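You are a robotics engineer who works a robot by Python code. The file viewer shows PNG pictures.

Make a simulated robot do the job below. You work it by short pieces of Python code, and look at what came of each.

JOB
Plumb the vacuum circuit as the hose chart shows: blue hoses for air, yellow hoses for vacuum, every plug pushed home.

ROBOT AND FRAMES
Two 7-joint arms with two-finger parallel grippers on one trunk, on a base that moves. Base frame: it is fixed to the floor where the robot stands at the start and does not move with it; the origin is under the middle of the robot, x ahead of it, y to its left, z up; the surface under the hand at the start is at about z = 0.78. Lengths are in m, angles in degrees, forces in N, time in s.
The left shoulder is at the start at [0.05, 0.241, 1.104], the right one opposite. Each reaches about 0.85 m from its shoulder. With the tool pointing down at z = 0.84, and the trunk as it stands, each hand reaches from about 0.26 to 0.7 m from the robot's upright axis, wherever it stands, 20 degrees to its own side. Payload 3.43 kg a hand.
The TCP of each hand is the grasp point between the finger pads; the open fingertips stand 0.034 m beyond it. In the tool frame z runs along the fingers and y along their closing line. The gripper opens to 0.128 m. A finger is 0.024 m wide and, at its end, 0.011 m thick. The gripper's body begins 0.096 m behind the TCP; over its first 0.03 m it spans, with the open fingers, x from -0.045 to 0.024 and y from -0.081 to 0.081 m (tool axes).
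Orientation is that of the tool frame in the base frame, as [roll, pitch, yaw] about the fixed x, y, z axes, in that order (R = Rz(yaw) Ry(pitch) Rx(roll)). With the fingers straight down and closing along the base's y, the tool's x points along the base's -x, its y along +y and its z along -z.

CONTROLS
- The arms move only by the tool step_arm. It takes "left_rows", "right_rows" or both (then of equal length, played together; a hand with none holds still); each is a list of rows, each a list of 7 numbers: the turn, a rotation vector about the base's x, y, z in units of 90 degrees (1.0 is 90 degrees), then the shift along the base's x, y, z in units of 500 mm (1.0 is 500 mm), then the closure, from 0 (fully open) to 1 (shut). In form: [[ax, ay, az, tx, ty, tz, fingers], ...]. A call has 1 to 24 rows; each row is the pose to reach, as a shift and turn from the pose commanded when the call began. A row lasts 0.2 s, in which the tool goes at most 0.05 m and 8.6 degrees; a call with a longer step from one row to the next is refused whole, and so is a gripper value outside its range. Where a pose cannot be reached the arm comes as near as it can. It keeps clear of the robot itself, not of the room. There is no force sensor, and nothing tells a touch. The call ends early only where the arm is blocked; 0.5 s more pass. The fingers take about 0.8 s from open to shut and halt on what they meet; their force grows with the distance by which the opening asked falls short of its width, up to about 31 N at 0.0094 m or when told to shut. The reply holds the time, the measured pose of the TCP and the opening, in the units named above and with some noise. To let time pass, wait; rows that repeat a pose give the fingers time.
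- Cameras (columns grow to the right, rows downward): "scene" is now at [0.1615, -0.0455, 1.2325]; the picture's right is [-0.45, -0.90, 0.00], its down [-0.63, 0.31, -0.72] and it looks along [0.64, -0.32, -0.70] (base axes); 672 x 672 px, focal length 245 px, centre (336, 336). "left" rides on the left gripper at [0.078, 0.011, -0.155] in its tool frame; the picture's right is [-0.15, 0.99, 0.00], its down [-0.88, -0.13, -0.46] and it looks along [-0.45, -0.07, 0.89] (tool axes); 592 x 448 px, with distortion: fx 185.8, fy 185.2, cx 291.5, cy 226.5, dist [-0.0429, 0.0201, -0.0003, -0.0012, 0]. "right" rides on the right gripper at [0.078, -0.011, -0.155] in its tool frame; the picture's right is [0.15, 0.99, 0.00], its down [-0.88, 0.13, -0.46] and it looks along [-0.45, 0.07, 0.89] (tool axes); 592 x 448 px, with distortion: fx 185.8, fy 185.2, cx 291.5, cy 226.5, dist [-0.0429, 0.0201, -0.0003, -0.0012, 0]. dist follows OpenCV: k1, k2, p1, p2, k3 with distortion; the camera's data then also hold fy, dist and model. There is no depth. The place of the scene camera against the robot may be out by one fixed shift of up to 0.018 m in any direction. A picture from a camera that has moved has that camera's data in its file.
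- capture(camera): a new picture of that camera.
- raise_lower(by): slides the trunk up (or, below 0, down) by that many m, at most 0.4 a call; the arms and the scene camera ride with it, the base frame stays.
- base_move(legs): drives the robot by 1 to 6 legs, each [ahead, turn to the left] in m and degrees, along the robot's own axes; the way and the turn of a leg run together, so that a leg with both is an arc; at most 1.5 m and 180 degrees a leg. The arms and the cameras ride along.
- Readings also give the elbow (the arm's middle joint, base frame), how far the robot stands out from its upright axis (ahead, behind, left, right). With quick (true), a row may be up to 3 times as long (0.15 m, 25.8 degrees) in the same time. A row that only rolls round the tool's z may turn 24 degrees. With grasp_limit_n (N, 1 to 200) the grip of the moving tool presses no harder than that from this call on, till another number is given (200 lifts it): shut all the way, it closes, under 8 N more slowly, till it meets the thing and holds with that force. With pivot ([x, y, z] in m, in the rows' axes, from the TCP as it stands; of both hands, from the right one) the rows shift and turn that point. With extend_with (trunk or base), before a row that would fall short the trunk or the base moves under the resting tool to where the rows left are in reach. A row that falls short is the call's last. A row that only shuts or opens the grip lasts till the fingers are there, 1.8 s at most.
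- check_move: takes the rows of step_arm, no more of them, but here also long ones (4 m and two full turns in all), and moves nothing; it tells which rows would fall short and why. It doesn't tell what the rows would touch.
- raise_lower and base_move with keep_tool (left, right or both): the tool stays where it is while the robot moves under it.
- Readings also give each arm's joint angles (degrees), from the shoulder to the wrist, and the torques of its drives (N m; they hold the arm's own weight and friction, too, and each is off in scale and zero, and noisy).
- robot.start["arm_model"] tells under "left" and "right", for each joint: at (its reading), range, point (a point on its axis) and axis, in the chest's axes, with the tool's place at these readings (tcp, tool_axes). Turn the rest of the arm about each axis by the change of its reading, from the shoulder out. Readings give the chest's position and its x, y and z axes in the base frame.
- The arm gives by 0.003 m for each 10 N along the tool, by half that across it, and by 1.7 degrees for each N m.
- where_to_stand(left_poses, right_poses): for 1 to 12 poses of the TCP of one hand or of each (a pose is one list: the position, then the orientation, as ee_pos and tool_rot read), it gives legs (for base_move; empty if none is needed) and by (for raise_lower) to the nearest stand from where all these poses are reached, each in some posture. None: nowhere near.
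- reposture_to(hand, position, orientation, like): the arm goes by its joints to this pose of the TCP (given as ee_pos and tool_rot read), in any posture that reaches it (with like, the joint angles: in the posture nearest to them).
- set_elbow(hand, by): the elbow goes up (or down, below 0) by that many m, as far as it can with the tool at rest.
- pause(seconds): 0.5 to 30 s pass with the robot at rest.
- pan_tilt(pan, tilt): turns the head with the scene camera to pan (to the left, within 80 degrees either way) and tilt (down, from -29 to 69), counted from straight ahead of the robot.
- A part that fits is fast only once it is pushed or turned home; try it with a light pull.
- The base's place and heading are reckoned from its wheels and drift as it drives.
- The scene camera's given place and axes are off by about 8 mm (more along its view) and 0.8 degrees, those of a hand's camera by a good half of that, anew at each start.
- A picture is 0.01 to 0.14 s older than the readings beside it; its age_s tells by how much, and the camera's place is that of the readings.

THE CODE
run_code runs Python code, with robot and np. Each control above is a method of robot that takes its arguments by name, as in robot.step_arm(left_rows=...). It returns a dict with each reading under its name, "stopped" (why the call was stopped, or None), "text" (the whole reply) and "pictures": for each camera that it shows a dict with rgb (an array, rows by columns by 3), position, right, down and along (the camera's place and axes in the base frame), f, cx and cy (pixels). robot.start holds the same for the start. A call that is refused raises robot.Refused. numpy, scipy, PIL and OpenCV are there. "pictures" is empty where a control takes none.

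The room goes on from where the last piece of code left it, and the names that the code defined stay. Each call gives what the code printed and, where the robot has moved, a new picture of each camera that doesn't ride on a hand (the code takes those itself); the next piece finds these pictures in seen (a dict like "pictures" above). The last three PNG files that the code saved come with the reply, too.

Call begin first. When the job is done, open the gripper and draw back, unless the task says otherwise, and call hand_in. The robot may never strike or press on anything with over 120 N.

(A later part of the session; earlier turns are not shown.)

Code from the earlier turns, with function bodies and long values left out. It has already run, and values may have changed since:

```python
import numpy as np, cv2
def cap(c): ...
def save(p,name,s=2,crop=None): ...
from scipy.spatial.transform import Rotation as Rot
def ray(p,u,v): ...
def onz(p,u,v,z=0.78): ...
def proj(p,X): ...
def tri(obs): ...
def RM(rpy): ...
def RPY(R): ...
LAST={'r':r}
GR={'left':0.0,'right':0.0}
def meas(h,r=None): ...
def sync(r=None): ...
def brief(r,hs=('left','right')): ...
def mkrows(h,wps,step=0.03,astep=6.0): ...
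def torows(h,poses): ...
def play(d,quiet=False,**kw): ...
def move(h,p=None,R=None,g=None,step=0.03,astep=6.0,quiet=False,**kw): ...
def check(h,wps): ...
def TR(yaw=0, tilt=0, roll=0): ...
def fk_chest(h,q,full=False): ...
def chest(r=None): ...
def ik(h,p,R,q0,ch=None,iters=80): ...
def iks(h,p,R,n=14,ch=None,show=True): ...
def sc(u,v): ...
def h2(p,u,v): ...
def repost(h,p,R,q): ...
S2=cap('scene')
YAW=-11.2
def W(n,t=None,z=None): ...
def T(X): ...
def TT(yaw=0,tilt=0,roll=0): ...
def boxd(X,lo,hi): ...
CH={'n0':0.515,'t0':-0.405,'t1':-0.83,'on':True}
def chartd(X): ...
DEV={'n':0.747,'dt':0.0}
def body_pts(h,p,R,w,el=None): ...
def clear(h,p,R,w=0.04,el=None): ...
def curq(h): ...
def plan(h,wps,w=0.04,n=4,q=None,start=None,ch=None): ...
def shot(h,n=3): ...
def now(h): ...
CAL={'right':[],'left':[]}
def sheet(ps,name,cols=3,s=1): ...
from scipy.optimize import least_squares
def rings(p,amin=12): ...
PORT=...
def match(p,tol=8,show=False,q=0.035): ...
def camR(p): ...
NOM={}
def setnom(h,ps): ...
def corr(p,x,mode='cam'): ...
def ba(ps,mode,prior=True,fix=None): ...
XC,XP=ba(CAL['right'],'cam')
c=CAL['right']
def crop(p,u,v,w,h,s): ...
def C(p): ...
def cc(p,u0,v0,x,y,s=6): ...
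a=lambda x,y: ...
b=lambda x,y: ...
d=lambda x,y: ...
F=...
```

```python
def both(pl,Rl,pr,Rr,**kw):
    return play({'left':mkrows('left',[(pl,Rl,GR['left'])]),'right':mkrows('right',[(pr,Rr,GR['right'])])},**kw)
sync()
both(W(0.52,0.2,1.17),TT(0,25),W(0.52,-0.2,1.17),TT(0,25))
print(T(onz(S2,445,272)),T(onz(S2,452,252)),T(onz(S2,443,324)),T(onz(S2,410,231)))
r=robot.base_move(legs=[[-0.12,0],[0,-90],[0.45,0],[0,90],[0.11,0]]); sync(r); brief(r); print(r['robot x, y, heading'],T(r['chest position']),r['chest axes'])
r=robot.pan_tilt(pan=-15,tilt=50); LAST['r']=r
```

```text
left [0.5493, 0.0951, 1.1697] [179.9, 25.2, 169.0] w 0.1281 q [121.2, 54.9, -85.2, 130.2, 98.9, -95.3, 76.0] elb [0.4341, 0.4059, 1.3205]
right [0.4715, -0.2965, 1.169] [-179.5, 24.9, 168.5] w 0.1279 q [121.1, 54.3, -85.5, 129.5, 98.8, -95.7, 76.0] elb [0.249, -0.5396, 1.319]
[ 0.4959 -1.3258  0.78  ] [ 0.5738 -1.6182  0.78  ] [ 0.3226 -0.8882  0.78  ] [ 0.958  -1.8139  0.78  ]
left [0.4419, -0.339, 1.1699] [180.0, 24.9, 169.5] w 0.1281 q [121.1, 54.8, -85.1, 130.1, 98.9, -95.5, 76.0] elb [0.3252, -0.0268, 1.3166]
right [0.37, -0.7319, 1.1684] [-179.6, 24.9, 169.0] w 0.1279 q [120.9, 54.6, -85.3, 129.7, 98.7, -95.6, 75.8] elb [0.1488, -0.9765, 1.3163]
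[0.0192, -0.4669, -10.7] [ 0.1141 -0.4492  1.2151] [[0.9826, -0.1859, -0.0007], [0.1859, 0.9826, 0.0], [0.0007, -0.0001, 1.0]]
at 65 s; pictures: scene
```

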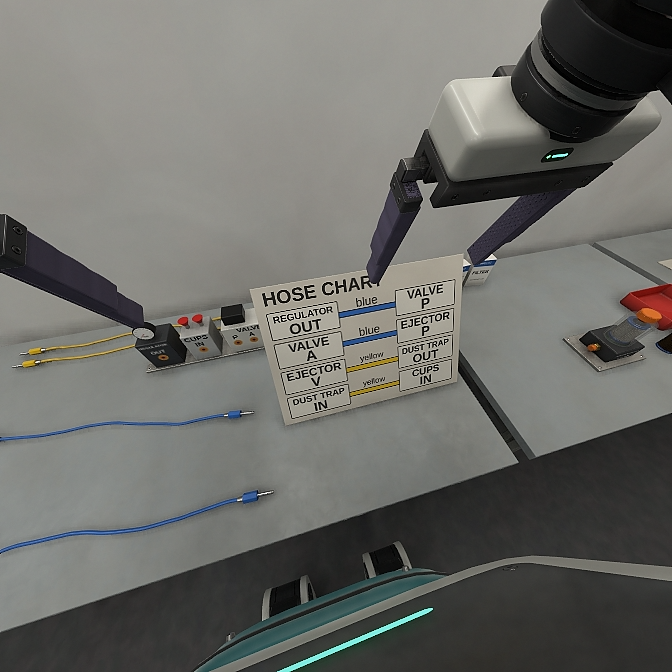

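```python
lviews=[(W(0.55,-0.17,1.0),TT(0,25)),(W(0.60,-0.2,0.95),TT(0,25)),(W(0.65,-0.2,0.87),TT(0,25)),(W(0.66,-0.25,0.86),TT(0,40)),(W(0.65,-0.22,0.86),TT(-30,40)),(W(0.66,-0.16,0.86),TT(20,30)),(W(0.67,-0.18,0.9),TT(0,12)),(W(0.65,-0.1,0.9),TT(-45,30))]
plan('left',lviews,w=0.128); r=check('left',lviews)
move('left',*lviews[0]); CAL['left']=[shot('left')]
match(CAL['left'][0],20,True); save(CAL['left'][0],'a.png')
```

```text
[ 0.55 -0.17  1.  ] err 0.000 mg 10 [ 92.  71. -92. 131.  68. -77.  62.] {'table': (0.184, 'finger'), 'wall': (0.392, 'finger'), 'dev': (0.184, 'finger'), 'chart': (0.153, 'finger')}
[ 0.6  -0.2   0.95] err 0.000 mg 15 [ 79.  59. -87. 119.  59. -75.  63.] {'table': (0.134, 'finger'), 'wall': (0.342, 'finger'), 'dev': (0.125, 'finger'), 'chart': (0.124, 'finger')}
[ 0.65 -0.2   0.87] err 0.000 mg 28 [ 66.  51. -83. 103.  51. -68.  58.] {'table': (0.054, 'finger'), 'wall': (0.292, 'finger'), 'dev': (0.072, 'finger'), 'chart': (0.12, 'body')}
[ 0.66 -0.25  0.86] err 0.000 mg 35 [ 54.  46. -78. 108.  24. -67.  71.] {'table': (0.046, 'finger'), 'wall': (0.276, 'finger'), 'dev': (0.056, 'finger'), 'chart': (0.07, 'body')}
[ 0.65 -0.22  0.86] err 0.000 mg 35 [ 54.  60. -77. 105.  52. -39.  25.] {'table': (0.046, 'finger'), 'wall': (0.253, 'finger'), 'dev': (0.033, 'finger'), 'chart': (0.081, 'finger')}
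[ 0.66 -0.16  0.86] err 0.000 mg 36 [ 52.  48. -68. 102.  36. -77.  73.] {'table': (0.044, 'finger'), 'wall': (0.256, 'finger'), 'dev': (0.036, 'finger'), 'chart': (0.119, 'finger')}
[ 0.67 -0.18  0.9 ] err 0.000 mg 34 [ 69.  45. -74.  88.  67. -81.  41.] {'table': (0.053, 'finger'), 'wall': (0.261, 'finger'), 'dev': (0.041, 'finger'), 'chart': (0.135, 'body')}
[ 0.65 -0.1   0.9 ] err 0.000 mg 41 [ 57.  66. -66.  90.  92. -56. -29.] {'table': (0.082, 'finger'), 'wall': (0.245, 'finger'), 'dev': (0.046, 'finger'), 'chart': (0.161, 'body')}
every row is in reach
left [0.5068, -0.2726, 0.9981] [179.8, 25.0, 169.0] w 0.1281 q [97.7, 70.4, -99.5, 130.7, 68.2, -74.6, 63.5] elb [0.2916, 0.0219, 1.2286]
   reg [310.01 212.66   7.42   9.4    0.02] [ 3.4 -5.5]
   cups [269.01 218.22   7.01   8.91   0.02] [ 1.9 -4.9]
   vA [200.6  227.41   6.39   9.29   0.03] [-16.5  -2.3]
   vB [200.6  227.41   6.39   9.29   0.03] [-1.  -4.2]
   dIN [166.11 232.09   6.03   9.54   0.03] [-1.8 -3.8]
   dOUT [149.25 234.39   5.95   9.75   0.03] [-2.3 -3.5]
at 67 s; pictures: scene, a.png
```

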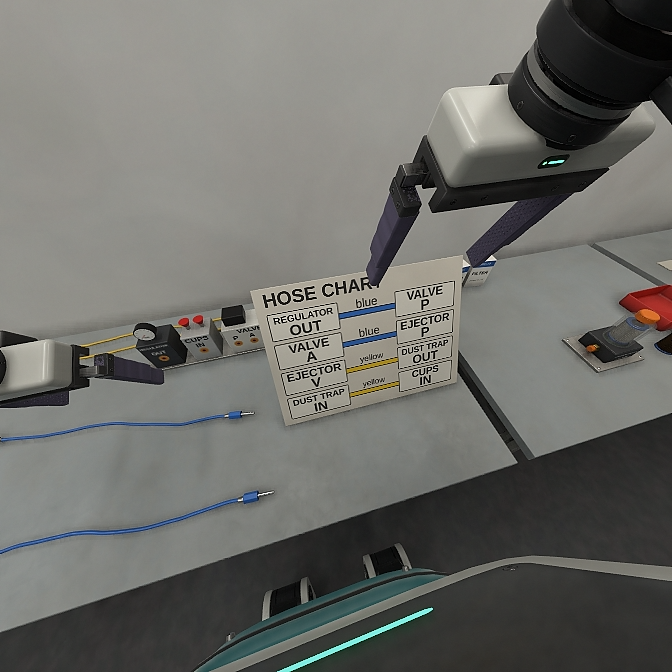

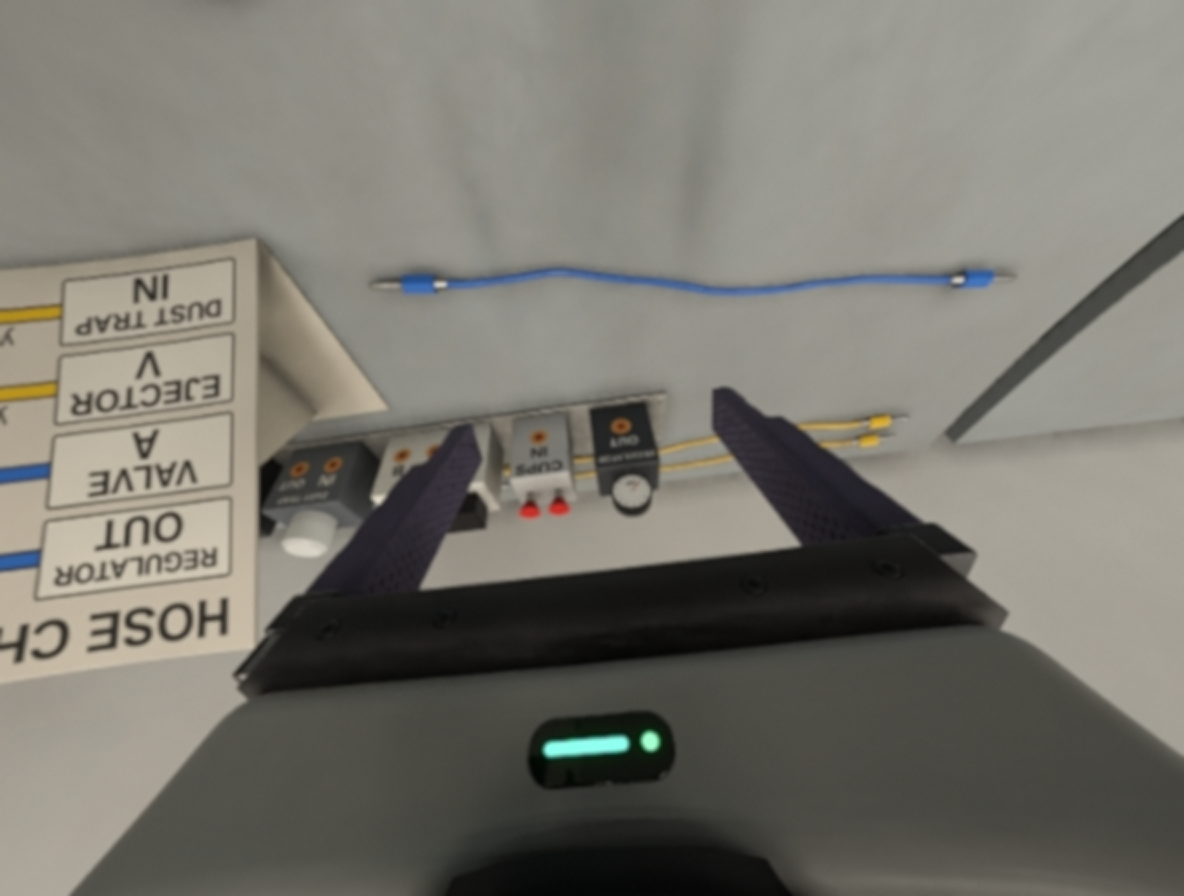

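```python
r=robot.base_move(legs=[[0.03,0]]); sync(r); print(r['stopped'],r['robot x, y, heading'],T(r['chest position']))
CAL['left']=[]
for p_,R_ in lviews[1:]:
    move('left',p_-W(0.012,0,0),R_,quiet=True); CAL['left'].append(shot('left'))
move('left',W(0.55,-0.17,1.0),TT(0,25)); CAL['left'].append(shot('left'))
sheet(CAL['left'],'a.png')
setnom('left',CAL['left'])
for p in CAL['left']: print('-'); p['obs']=match(p,14,True)
```

```text
None [0.052, -0.4678, -10.6] [ 0.1447 -0.4495  1.2185]
left [0.5045, -0.273, 0.9991] [179.9, 25.4, 168.7] w 0.1281 q [88.8, 74.5, -91.9, 137.5, 64.4, -77.0, 65.6] elb [0.3023, 0.0311, 1.2244]
-
   reg [328.57 217.84   8.66  11.1    0.02] [ 5.4 -5.3]
   cups [280.52 224.12   8.26  10.39   0.02] [ 3.4 -4.7]
   vB [200.05 234.28   6.01  11.31   0.08] [-1.  -4.2]
   dIN [160.74 239.91   6.94  10.93   0.02] [-1.5 -3.3]
   dOUT [141.31 242.43   6.7   11.34   0.02] [-2. -3.]
-
   reg [340.05 237.86  11.64  14.08   0.01] [ 8.3 -5.7]
   cups [276.53 245.82  11.31  13.27   0.01] [ 4.6 -4.8]
   vB [173.08 258.46   9.48  14.51   0.01] [-1.3 -4. ]
   dIN [121.63 264.71   8.46  15.42   0.02] [-3.7 -3. ]
   dOUT [ 96.15 267.88   8.08  16.31   0.02] [-4.9 -2.7]
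   eP [ 44.83 274.93   6.84  20.2    0.23] [-8.4 -7.6]
-
   cups [308.55 225.73  12.83  13.96   0.01] [ 6.8 -3.9]
   vP [250.26 233.22  12.4   14.04   0.01] [ 2.1 -2.6]
   vB [196.08 238.27   6.38  14.5    0.2 ] [-2.8 -5.1]
   dIN [143.9  246.89  10.42  14.42   0.01] [-3.4 -2.2]
   dOUT [117.65 250.25  10.11  14.82   0.01] [-4.7 -2. ]
-
   reg [392.35 201.04  14.77  18.56   0.03] [ 6.4 -6.3]
   cups [322.19 225.62  11.85  13.64   0.01] [ 0.8 -3.3]
   vP [277.25 241.1    9.38  12.21   0.01] [-3.1 -1.2]
   vA [260.26 246.93   8.34  11.39   0.02] [-2.3 -2.6]
   vB [245.19 252.07   7.71  10.79   0.02] [-2.9 -2.1]
-
   reg [292.16 239.83  12.15  14.23   0.01] [ 9.8 -4.6]
   vP [149.91 233.19  13.08  19.37   0.01] [ 0.2 -4.7]
   vA [111.53 231.47  13.2   21.8    0.01] [-0.4 -5.8]
   vB [ 68.34 229.54  13.47  25.86   0.01] [-3.4 -5.9]
-
   reg [325.74 230.67   9.65  13.88   0.02] [ 6.9 -8.6]
   cups [263.1  238.4    8.82  13.04   0.02] [ 3.9 -7.7]
   vA [185.77 247.75   7.74  14.13   0.02] [ 0.7 -6.6]
   vB [162.5  250.64   7.39  14.68   0.03] [-0.1 -6.2]
   dIN [112.44 256.73   6.42  15.97   0.03] [-2.  -5.7]
   dOUT [ 87.71 259.77   6.13  17.53   0.05] [-2.6 -5.3]
   eP [ 37.07 266.07   6.07  21.25   0.04] [ -3.1 -10.1]
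   eV [  9.04 269.57   6.01  23.89   0.07] [ -4.2 -10.1]
-
   reg [322.29 216.26   9.18  13.08   0.01] [-2.3 -4.1]
   cups [286.28 241.39   6.16  10.5    0.03] [-3.4 -2.2]
   vP [263.16 257.32   5.28   8.45   0.04] [-5.2 -0.8]
   vA [263.16 257.32   5.28   8.45   0.04] [ 5.8 -8. ]
-
   reg [310.72 212.71   7.55   9.48   0.02] [ 3.7 -4.8]
   cups [269.73 218.35   6.98   8.98   0.02] [ 2.1 -4.3]
   vB [201.83 227.83   6.4    9.18   0.04] [-0.6 -3.6]
   dIN [167.48 232.63   5.96   9.43   0.02] [-1.5 -3.2]
   dOUT [150.89 234.87   5.98   9.72   0.02] [-1.9 -3.1]
at 85 s; pictures: scene, a.png
```

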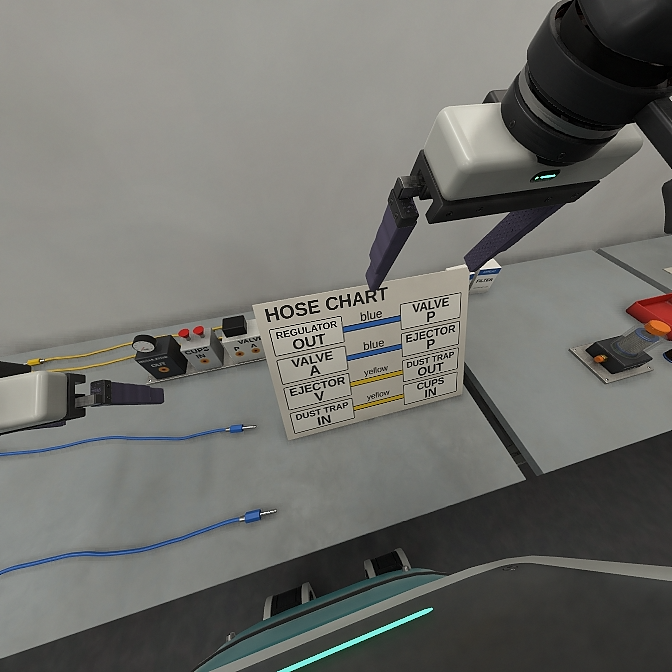

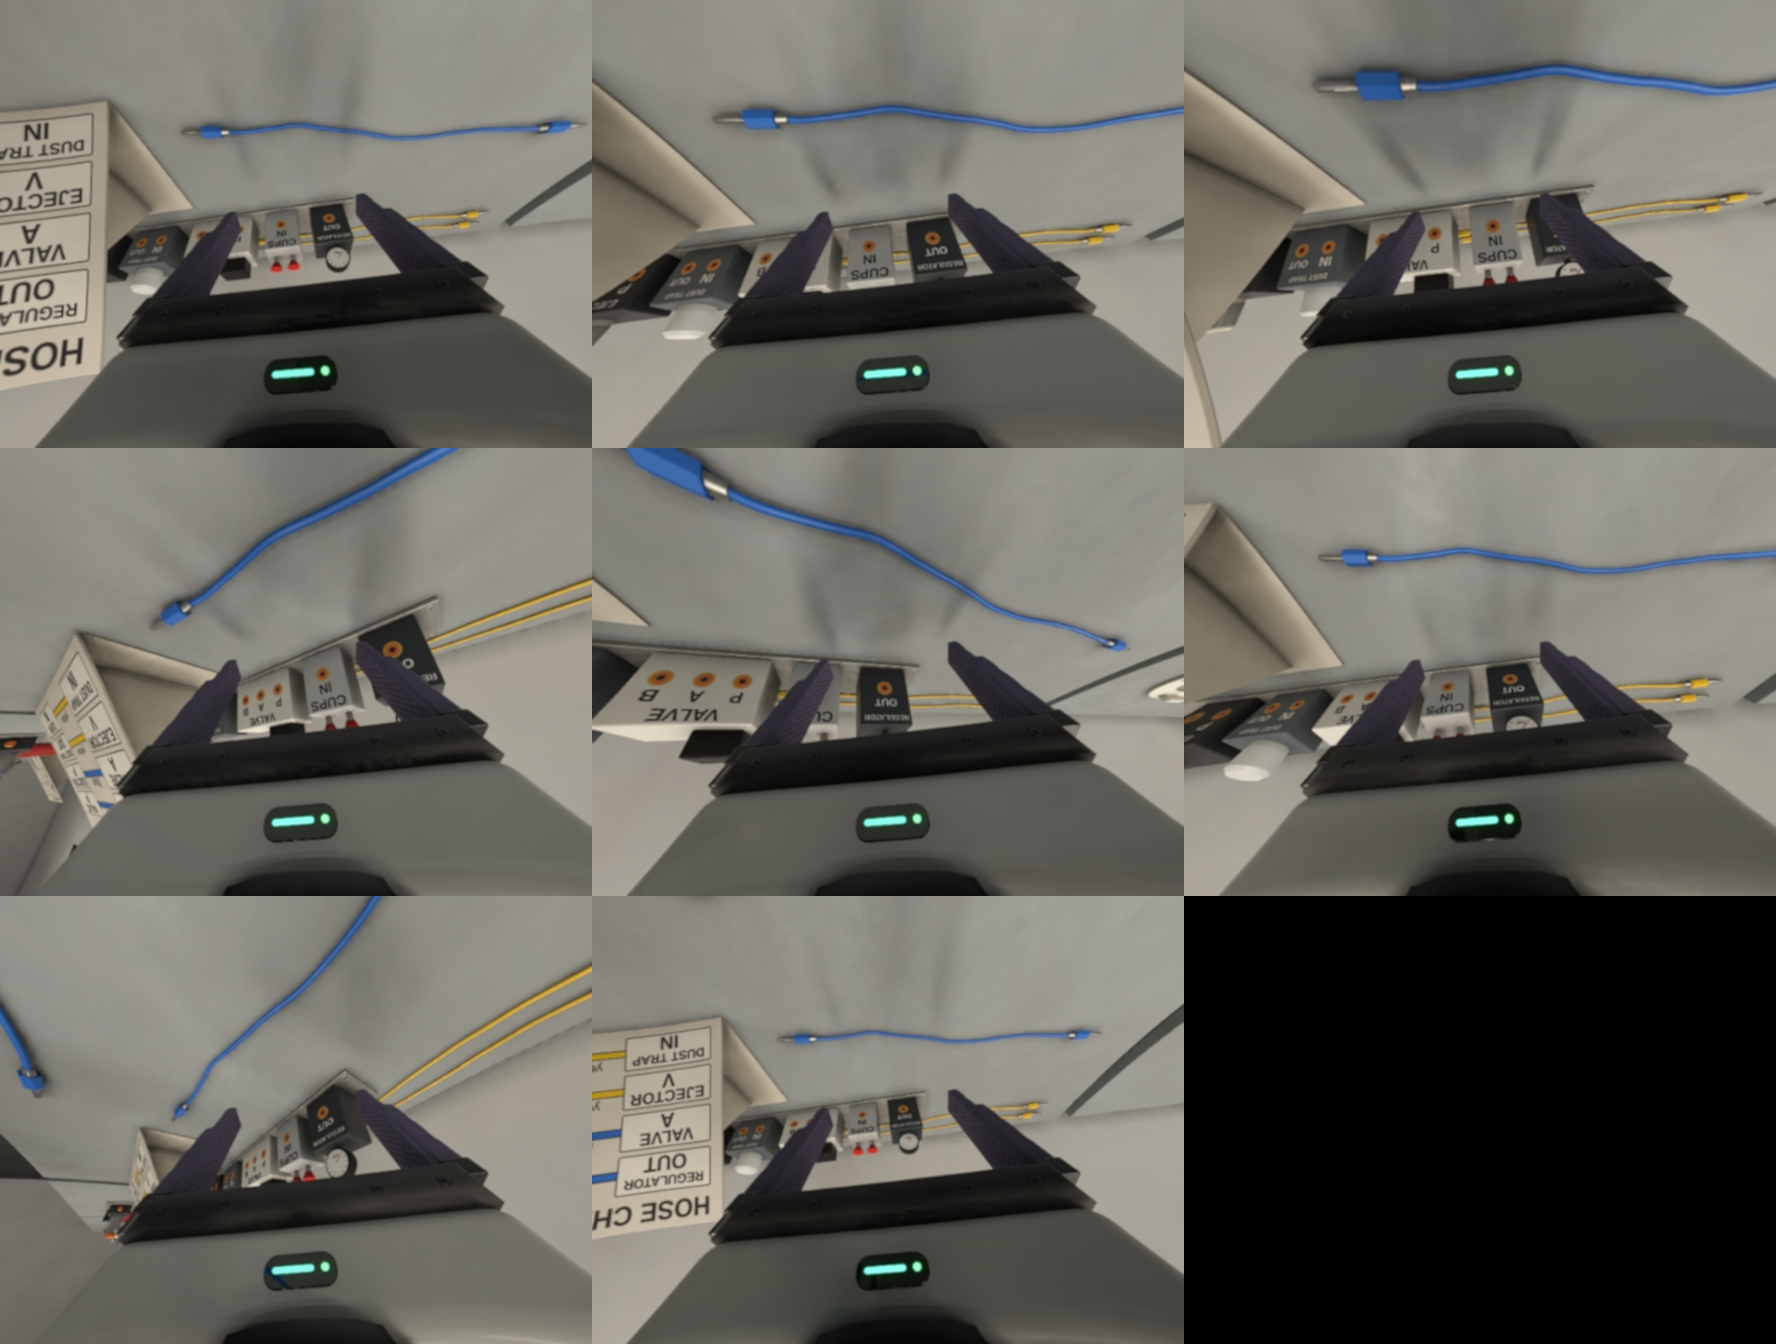

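```python
for p in CAL['left']: p['obs']=match(p,14,q=0.027)
PORT1=dict(PORT)
xl,XP=ba(CAL['left'],'cam'); ba(CAL['left'],'tcp')
XC.update(xl)
cv=[(W(0.52,-0.62,1.2),TT(0,25)),(W(0.64,-0.72,1.2),TT(0,10)),(W(0.66,-0.52,1.22),TT(-40,15)),(W(0.62,-0.9,1.2),TT(-20,25))]
plan('right',cv,w=0.128); r=check('right',cv)
```

```text
cam rms 0.158 n 58
left dt mm [-5.6769 -1.0959  1.3242] dr [0.0428 0.3271 0.3467] sd [0.9268 1.2061 0.942 ] [0.1129 0.1173 0.1576]
  cups [ 0.731  -0.2367  0.8236] [0.8617 0.8071 1.2265]
  dIN [ 0.7309 -0.4896  0.8224] [1.484  2.2088 1.3229]
  dOUT [ 0.7302 -0.5328  0.8225] [1.4045 2.3321 1.3128]
  reg [ 0.7314 -0.1419  0.8241] [0.6119 0.7193 1.3672]
  vA [ 0.7302 -0.361   0.823 ] [1.0966 1.5342 1.1883]
  vB [ 0.732  -0.4026  0.822 ] [1.8906 2.663  1.7187]
  vP [ 0.7305 -0.3215  0.8231] [1.379 1.274 1.354]
tcp rms 0.184 n 58
left dt mm [-6.0936 -2.6221  3.669 ] dr [ 0.0035  0.5997 -0.2659] sd [0.9268 1.2084 0.9406] [0.113  0.1174 0.1575]
  cups [ 0.7315 -0.2353  0.8223] [0.8608 0.8081 1.2302]
  dIN [ 0.7333 -0.4862  0.8227] [1.4778 2.1701 1.3106]
  dOUT [ 0.7332 -0.5291  0.823 ] [1.4004 2.2913 1.3004]
  reg [ 0.7319 -0.1409  0.8213] [0.6129 0.7209 1.3746]
  vA [ 0.7327 -0.3596  0.8222] [1.1082 1.5405 1.1938]
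  vB [ 0.7328 -0.3994  0.8224] [1.8823 2.6271 1.7023]
  vP [ 0.7309 -0.3191  0.8228] [1.3653 1.2592 1.3484]
[ 0.52 -0.62  1.2 ] err 0.000 mg 13 [128.  49. -88. 128. 104. -94.  80.] {'table': (0.36, 'finger'), 'wall': (0.412, 'finger'), 'dev': (0.288, 'finger'), 'chart': (0.132, 'finger')}
[ 0.64 -0.72  1.2 ] err 0.000 mg 15 [ 122.   49.  -96.   91.  104. -100.   43.] {'table': (0.384, 'finger'), 'wall': (0.29, 'body'), 'dev': (0.245, 'finger'), 'chart': (0.098, 'finger')}
[ 0.66 -0.52  1.22] err 0.000 mg 15 [ 124.   11. -101.   72.  108. -100.   98.] {'table': (0.389, 'finger'), 'wall': (0.233, 'body'), 'dev': (0.242, 'finger'), 'chart': (0.099, 'finger')}
[ 0.62 -0.9   1.2 ] err 0.000 mg 15 [123.  75. -94. 101.  86. -98.  44.] {'table': (0.384, 'finger'), 'wall': (0.253, 'body'), 'dev': (0.243, 'finger'), 'chart': (0.095, 'finger')}
every row is in reach
at 85 s; pictures: scene
```

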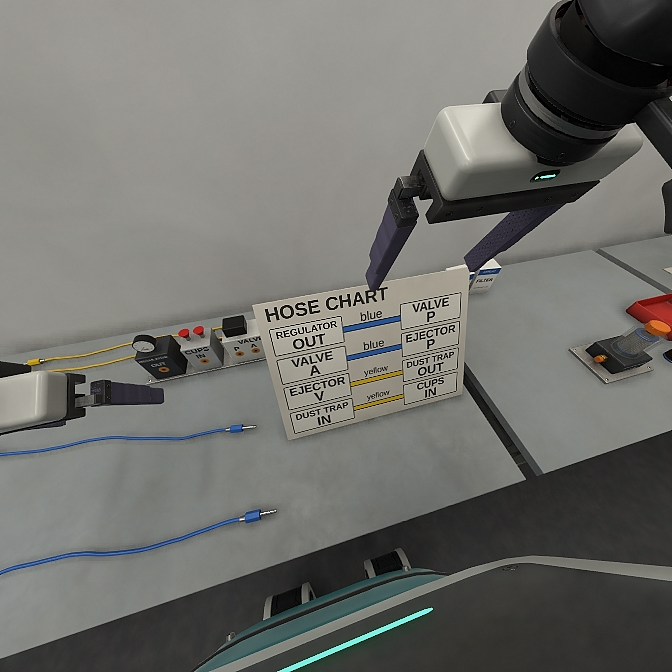

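```python
PORT.update(XP); PORT['eP']=W(0.731,-0.615,0.823); PORT['eV']=W(0.731,-0.658,0.823)
DEV['n']=0.731; DEV['dt']=0.006; CH['n0']=0.499; CH['t0']=-0.40
CV=[]
for v in cv:
    move('right',*v,quiet=True); CV.append(shot('right'))
brief(LAST['r'])
sheet(CV,'a.png',2,1.5)
```

```text
left [0.5058, -0.2724, 0.9992] [179.9, 25.4, 168.7] w 0.1281 q [94.1, 74.5, -96.9, 137.4, 65.5, -76.0, 65.7] elb [0.2992, 0.0287, 1.2274]
right [0.4349, -1.0036, 1.2012] [179.9, 25.1, 148.9] w 0.1279 q [121.8, 74.5, -91.9, 100.6, 85.6, -99.0, 43.9] elb [0.0888, -1.0215, 1.2786]
at 94 s; pictures: scene, a.png
```

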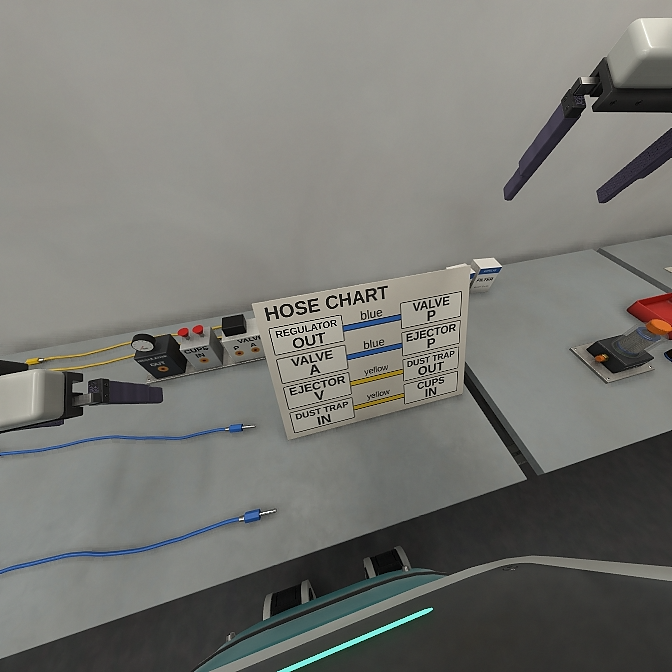

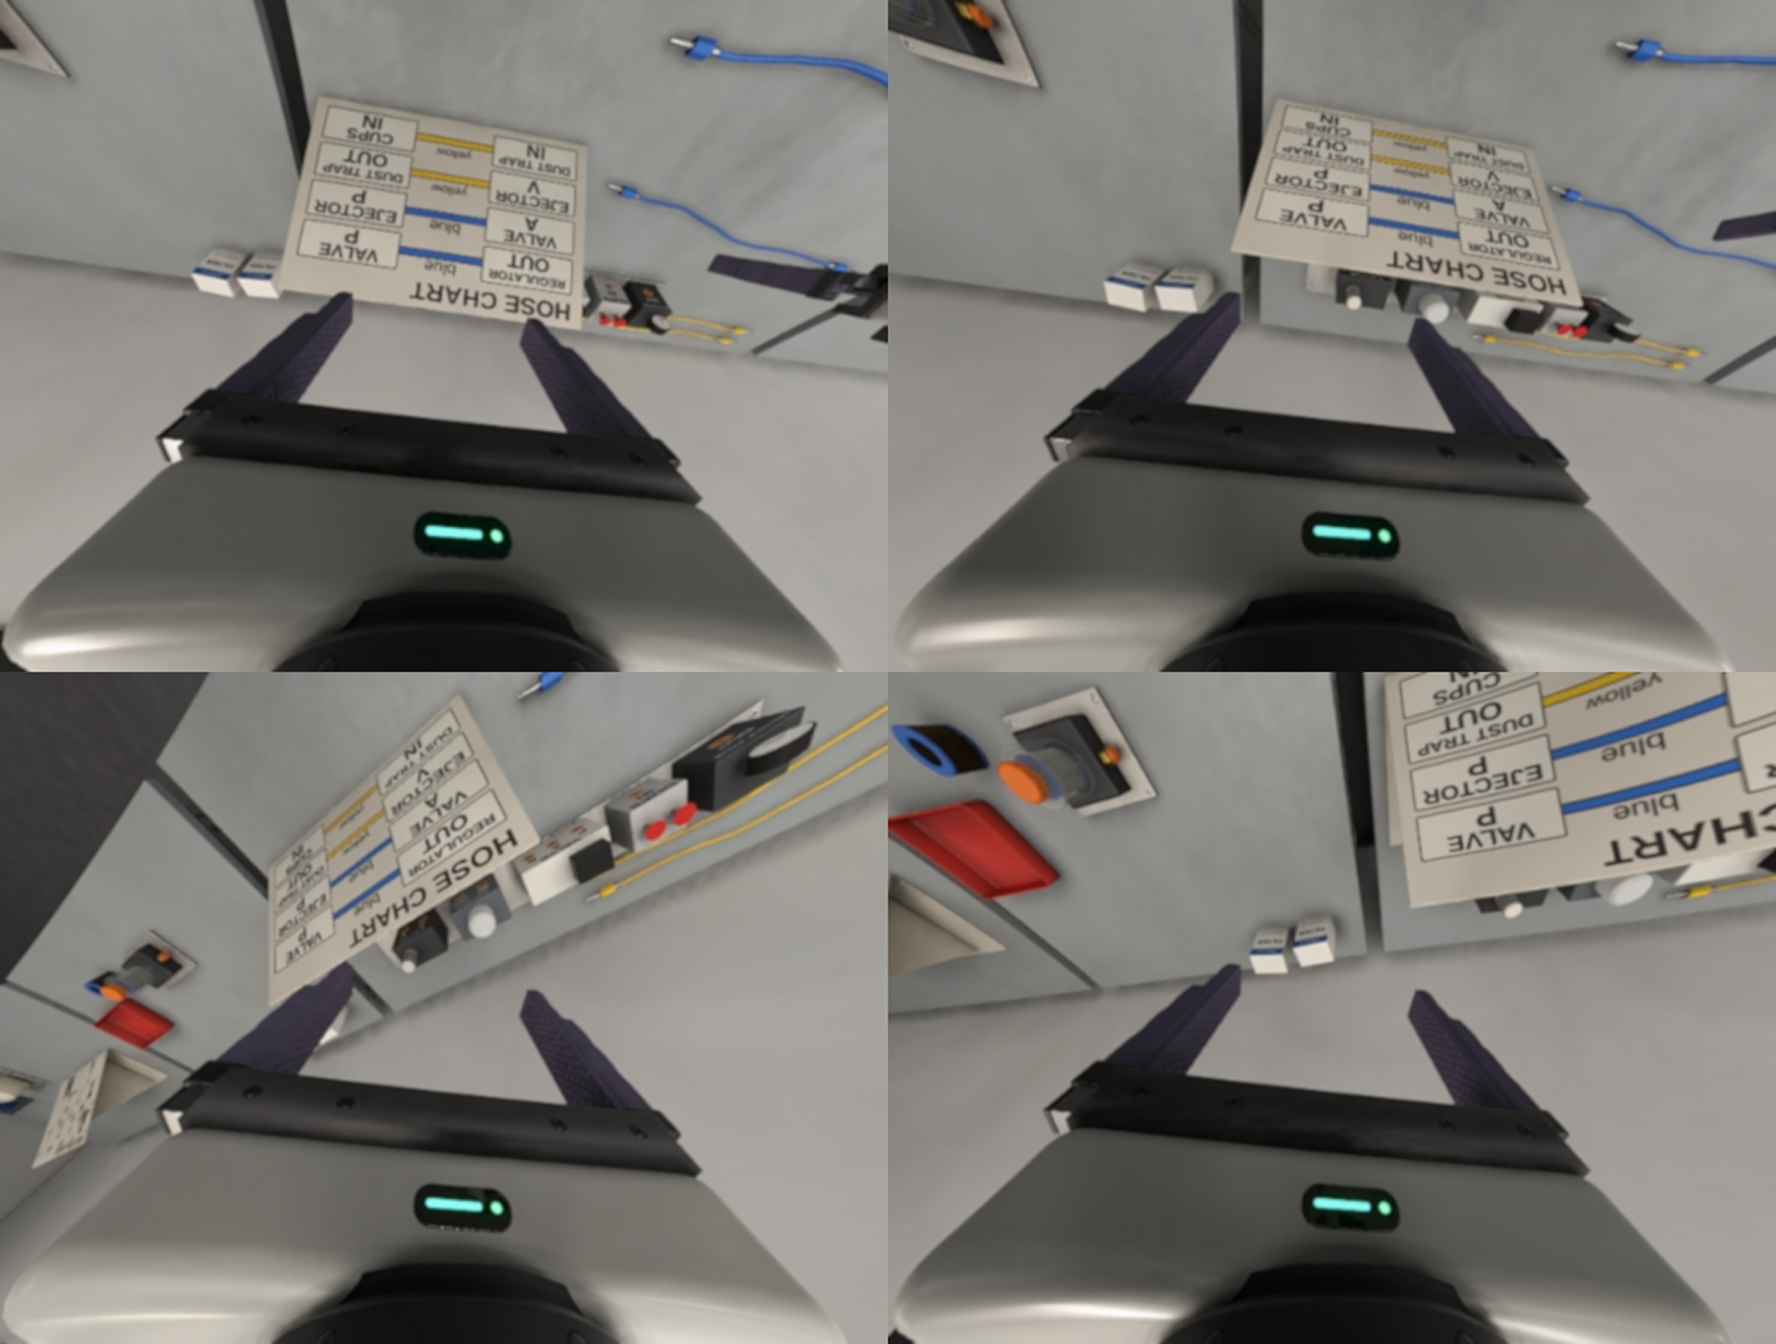

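```python
def sh(ps,x,y,cols=2,s=1.5):
    i=int(y//(448*s))*cols+int(x//(592*s)); return (C(ps[i]),(x%(592*s)+0.5)/s-0.5,(y%(448*s)+0.5)/s-0.5)
F={'TL':[(582,329),(1582,305),(540,841)],'TR':[(278,288),(1232,249),(269,1005),(1412,907)],'BL':[(587,146),(1535,149),(457,694)],'BR':[(318,97),(1276,99),(268,866)],
'gadget far-left':[(68,76),(1041,88),(196,965),(1158,796)],'gadget near-left':[(154,930),(1094,687)],'box':[(1207,309),(1335,961)],'nbr back-left':[(1366,954),(385,1014)],'tabFR':[(157,764)]}
CHART0={}
for k,v in F.items():
    if len(v)>1:
        X,e=tri([sh(CV,*u) for u in v]); print(k,T(X),e); CHART0[k]=T(X)
for k,u in dict(tabFR=(157,764),nbrFL=(148,782),rearR=(1389,845),redNL=(1059,878),red2=(985,802),nbrchart=(1007,948),tabBR=(1383,950)).items(): print(k,T(onz(*sh(CV,*u),0.78)))
```

```text
TL [ 0.6536 -0.4109  1.0422] [0.0013, 0.0008, 0.0008]
TR [ 0.6508 -0.8269  1.0454] [0.0006, 0.0016, 0.0007, 0.0015]
BL [ 0.506  -0.4154  0.7945] [0.0028, 0.0034, 0.0008]
BR [ 0.5037 -0.8275  0.7912] [0.0014, 0.0026, 0.0038]
gadget far-left [ 0.5449 -1.1771  0.797 ] [0.0026, 0.003, 0.003, 0.0024]
gadget near-left [ 0.4387 -1.1925  0.7776] [0.0004, 0.0004]
box [ 0.878  -0.9582  0.8419] [0.008, 0.008]
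nbr back-left [ 0.934  -0.8981  0.7696] [0.0045, 0.0045]
tabFR [ 0.3158 -0.8536  0.78  ]
nbrFL [ 0.3174 -0.8917  0.78  ]
rearR [ 0.6942 -0.833   0.78  ]
redNL [ 0.626  -1.4936  0.78  ]
red2 [ 0.5022 -1.4874  0.78  ]
nbrchart [ 0.7536 -1.8326  0.78  ]
tabBR [ 0.925  -0.8579  0.78  ]
at 94 s; pictures: none, as the robot has not moved
```

```python
CH.update(n0=0.50,t0=-0.408,t1=-0.83)
bv=[(W(0.68,-0.25,1.05),TT(-50,30)),(W(0.76,-0.33,1.03),TT(-100,35))]
plan('left',bv,w=0.128); r=check('left',bv)
```

```text
[ 0.68 -0.25  1.05] err 0.000 mg 13 [ 86.  55. -80. 102.  92. -68.  -5.] {'table': (0.196, 'finger'), 'wall': (0.196, 'finger'), 'dev': (0.07, 'finger'), 'chart': (0.089, 'finger')}
[ 0.76 -0.33  1.03] err 0.000 mg 23 [ 84.  17. -69.  36. 106. -91. -81.] {'table': (0.215, 'finger'), 'wall': (0.088, 'body'), 'dev': (0.055, 'finger'), 'chart': (0.067, 'finger')}
every row is in reach
at 94 s; pictures: scene
```

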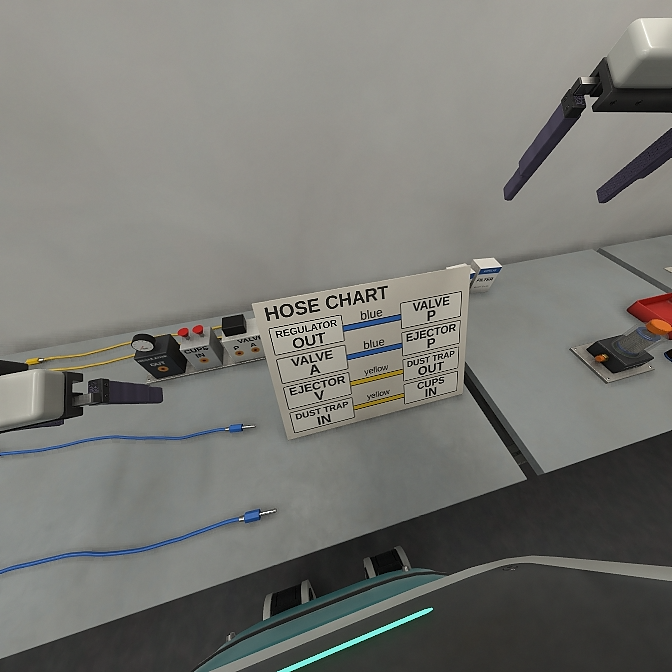

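```python
move('left',*bv[0],quiet=True); move('left',W(0.74,-0.31,1.04),TT(-92,35),quiet=True); B1=shot('left')
move('left',*bv[1]); B2=shot('left'); save(B1,'a.png'); save(B2,'b.png')
```

```text
left [0.681, -0.4703, 1.0293] [-179.7, 35.2, 68.9] w 0.1281 q [85.6, 18.3, -78.6, 36.6, 114.3, -88.2, -82.5] elb [0.4554, -0.2209, 1.2115]
at 101 s; pictures: scene, a.png, b.png
```

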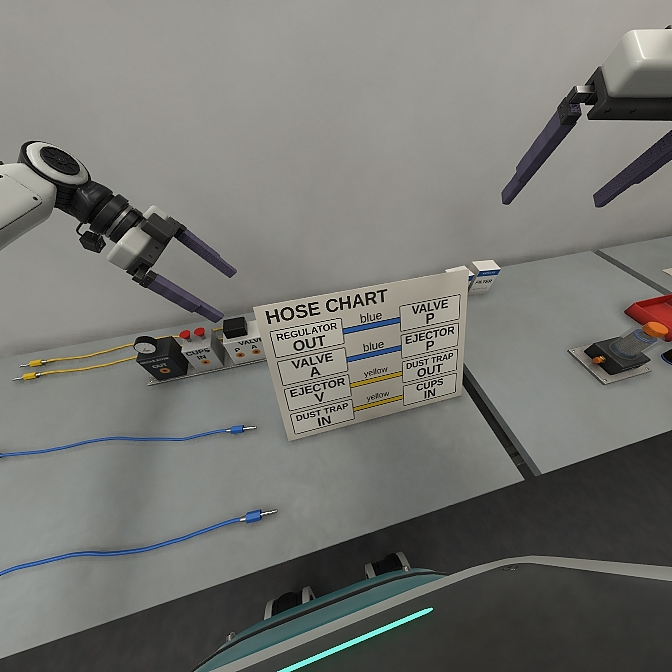

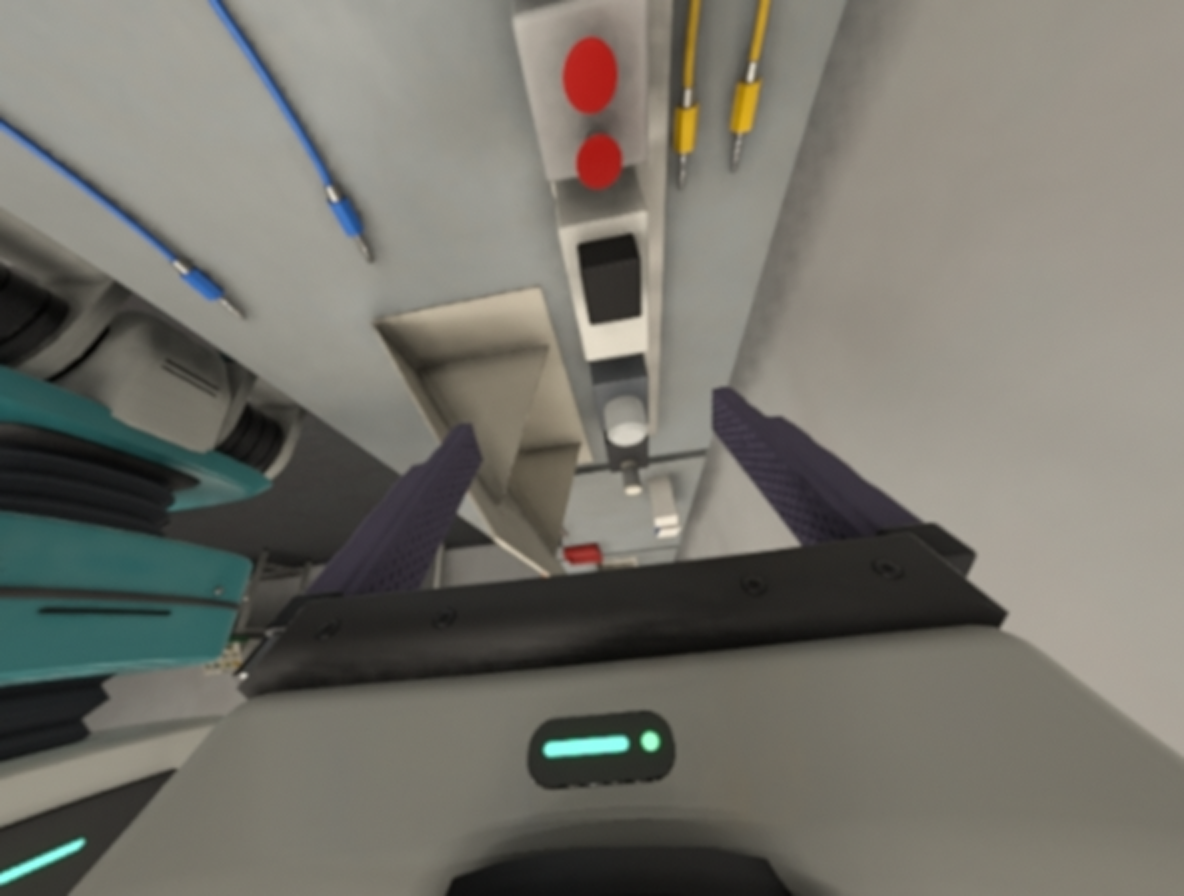

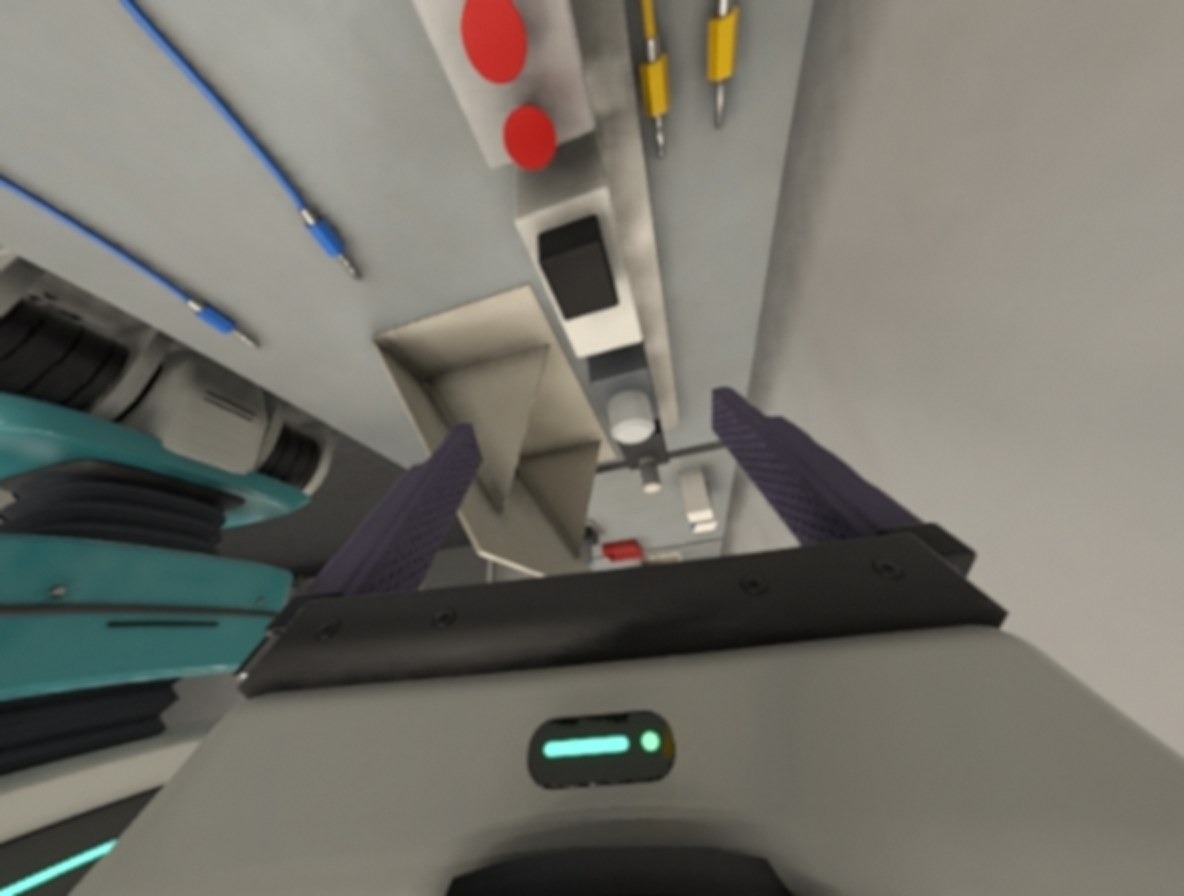

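```python
F={'gusL_top':[(500,503),(501,514)],'gusL_rear':[(547,347),(548,345)],'gusR_rear':[(580,445),(599,441)],'gusR_top':[(556,557),(579,557)],'rearL':[(541,288),(529,286)],'BL':[(374,323),(374,339)],'TL':[(495,538),(479,553)],'pelvis':[(272,485),(310,498)],'belly':[(251,562),(292,572)]}
for k,(a_,b_) in F.items():
    X,e=tri([h2(C(B1),*a_),h2(C(B2),*b_)]); print(k,T(X),e)
for k in ['gusL_rear','gusR_rear','rearL','BL']: print(k,T(onz(*h2(C(B1),*F[k][0]),0.781)),T(onz(*h2(C(B2),*F[k][1]),0.781)))
move('left',*bv[0],quiet=True); move('left',W(0.52,-0.1,1.1),TT(0,20))
def RZ(a): return Rot.from_euler('z',a,degrees=True).as_matrix()
def chartR(a,flip=False):
    u=np.array([0.5,0,0.866]); z=-np.cos(np.radians(a))*u+np.sin(np.radians(a))*np.array([0,-1.,0]); x=-np.sin(np.radians(a))*u+np.cos(np.radians(a))*np.array([0,1.,0])
    if flip: x=-x
    z/=np.linalg.norm(z); x-=z*(x@z); x/=np.linalg.norm(x)
    return RZ(YAW)@np.c_[x,np.cross(z,x),z]
G0=W(0.652-0.011,-0.619,1.044-0.019)
CH['on']=False
for a_,fl in [(0,False),(-20,False),(20,False),(0,True),(-20,True)]:
    R_=chartR(a_,fl); print(a_,fl)
    plan('right',[(G0+W(0.04,0,0.08),R_),(G0,R_),(W(0.55,-0.8,1.06),R_),(W(0.56,-1.0,1.03),RZ(90 if not fl else -90)@R_)],w=0.04)
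```

```text
gusL_top [ 0.625  -0.4913  0.9831] [0.0013, 0.0013]
gusL_rear [ 0.6788 -0.505   0.7706] [0.0005, 0.0005]
gusR_rear [ 0.6814 -0.7378  0.7882] [0.0016, 0.0016]
gusR_top [ 0.62   -0.7647  0.9766] [0.0018, 0.0018]
rearL [ 0.6952 -0.4105  0.7813] [0.0001, 0.0001]
BL [ 0.5025 -0.4138  0.7776] [0.0001, 0.0001]
TL [ 0.6508 -0.4126  1.0414] [0.0003, 0.0003]
pelvis [ 0.1962 -0.614   0.8437] [0.0015, 0.0015]
belly [ 0.2339 -0.5894  0.9751] [0.0009, 0.0009]
gusL_rear [ 0.6807 -0.4954  0.781 ] [ 0.6825 -0.4943  0.781 ]
gusR_rear [ 0.6794 -0.7538  0.781 ] [ 0.6796 -0.747   0.781 ]
rearL [ 0.6952 -0.4106  0.781 ] [ 0.6951 -0.4109  0.781 ]
BL [ 0.5049 -0.4113  0.781 ] [ 0.5056 -0.4113  0.781 ]
left [0.4891, -0.1974, 1.0997] [-179.8, 20.1, 169.1] w 0.1281 q [101.7, 86.4, -81.5, 132.4, 89.8, -90.3, 45.8] elb [0.2439, 0.0552, 1.2454]
0 False
[ 0.681 -0.619  1.105] err 0.068 mg 0 [  99.   -1. -107.   10.  115. -115.  104.] {'table': (0.28, 'finger'), 'wall': (0.097, 'wrist'), 'dev': (0.126, 'finger')}
[ 0.641 -0.619  1.025] err 0.024 mg 0 [  96.   18. -104.   51.  118. -109.  125.] {'table': (0.2, 'finger'), 'wall': (0.107, 'wrist'), 'dev': (0.092, 'finger')}
[ 0.55 -0.8   1.06] err 0.000 mg 4 [ 109.   52. -112.   82.  117. -111.  120.] {'table': (0.209, 'finger'), 'wall': (0.16, 'wrist'), 'dev': (0.115, 'finger')}
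[ 0.56 -1.    1.03] err 0.000 mg 2 [ 105.   78. -106.  103.   65. -100.   23.] {'table': (0.205, 'finger'), 'wall': (0.234, 'wrist'), 'dev': (0.191, 'body')}
-20 False
[ 0.681 -0.619  1.105] err 0.007 mg 0 [  98.   16.  -95.   30.  126. -115.  118.] {'table': (0.278, 'finger'), 'wall': (0.104, 'wrist'), 'dev': (0.124, 'finger')}
[ 0.641 -0.619  1.025] err 0.000 mg 2 [  89.   29.  -91.   56.  123. -103.  127.] {'table': (0.198, 'finger'), 'wall': (0.114, 'wrist'), 'dev': (0.091, 'finger')}
[ 0.55 -0.8   1.06] err 0.000 mg 4 [  99.   60.  -99.   77.  124. -110.  117.] {'table': (0.207, 'finger'), 'wall': (0.167, 'wrist'), 'dev': (0.115, 'finger')}
[ 0.56 -1.    1.03] err 0.005 mg 0 [ 107.   63. -116.   82.   78. -109.   21.] {'table': (0.203, 'finger'), 'wall': (0.206, 'wrist'), 'dev': (0.203, 'body')}
20 False
[ 0.681 -0.619  1.105] err 0.089 mg 0 [  98.  -13. -118.    2.  107. -115.   95.] {'table': (0.278, 'finger'), 'wall': (0.104, 'wrist'), 'dev': (0.124, 'finger')}
[ 0.641 -0.619  1.025] err 0.063 mg 0 [  98.    6. -114.   46.  113. -115.  122.] {'table': (0.198, 'finger'), 'wall': (0.114, 'wrist'), 'dev': (0.091, 'finger')}
[ 0.55 -0.8   1.06] err 0.000 mg 2 [ 114.   43. -122.   88.  110. -111.  123.] {'table': (0.207, 'finger'), 'wall': (0.167, 'wrist'), 'dev': (0.115, 'finger')}
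[ 0.56 -1.    1.03] err 0.000 mg 4 [  99.   93. -100.  119.   54.  -83.   23.] {'table': (0.203, 'finger'), 'wall': (0.254, 'body'), 'dev': (0.181, 'body')}
0 True
[ 0.681 -0.619  1.105] err 0.071 mg 0 [  99.   -2. -103.    9.  111. -115.  -76.] {'table': (0.28, 'finger'), 'wall': (0.097, 'wrist'), 'dev': (0.126, 'finger')}
[ 0.641 -0.619  1.025] err 0.026 mg 0 [  95.   18. -102.   51.  117. -110.  -55.] {'table': (0.2, 'finger'), 'wall': (0.107, 'wrist'), 'dev': (0.092, 'finger')}
[ 0.55 -0.8   1.06] err 0.000 mg 3 [ 107.   52. -110.   82.  116. -112.  -60.] {'table': (0.209, 'finger'), 'wall': (0.16, 'wrist'), 'dev': (0.115, 'finger')}
[ 0.56 -1.    1.03] err 0.000 mg 3 [  91.   77.  -91.   54.  118. -101.  -19.] {'table': (0.205, 'finger'), 'wall': (0.234, 'wrist'), 'dev': (0.227, 'body')}
-20 True
[ 0.681 -0.619  1.105] err 0.013 mg 0 [  97.   16.  -91.   30.  123. -115.  -61.] {'table': (0.278, 'finger'), 'wall': (0.104, 'wrist'), 'dev': (0.124, 'finger')}
[ 0.641 -0.619  1.025] err 0.000 mg 1 [  88.   29.  -88.   56.  121. -104.  -53.] {'table': (0.198, 'finger'), 'wall': (0.114, 'wrist'), 'dev': (0.091, 'finger')}
[ 0.55 -0.8   1.06] err 0.000 mg 4 [  97.   60.  -96.   77.  123. -111.  -62.] {'table': (0.207, 'finger'), 'wall': (0.167, 'wrist'), 'dev': (0.115, 'finger')}
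[ 0.56 -1.    1.03] err 0.000 mg 9 [ 81.  94. -83.  75. 125. -78. -17.] {'table': (0.203, 'finger'), 'wall': (0.254, 'body'), 'dev': (0.229, 'finger')}
at 106 s; pictures: scene
```

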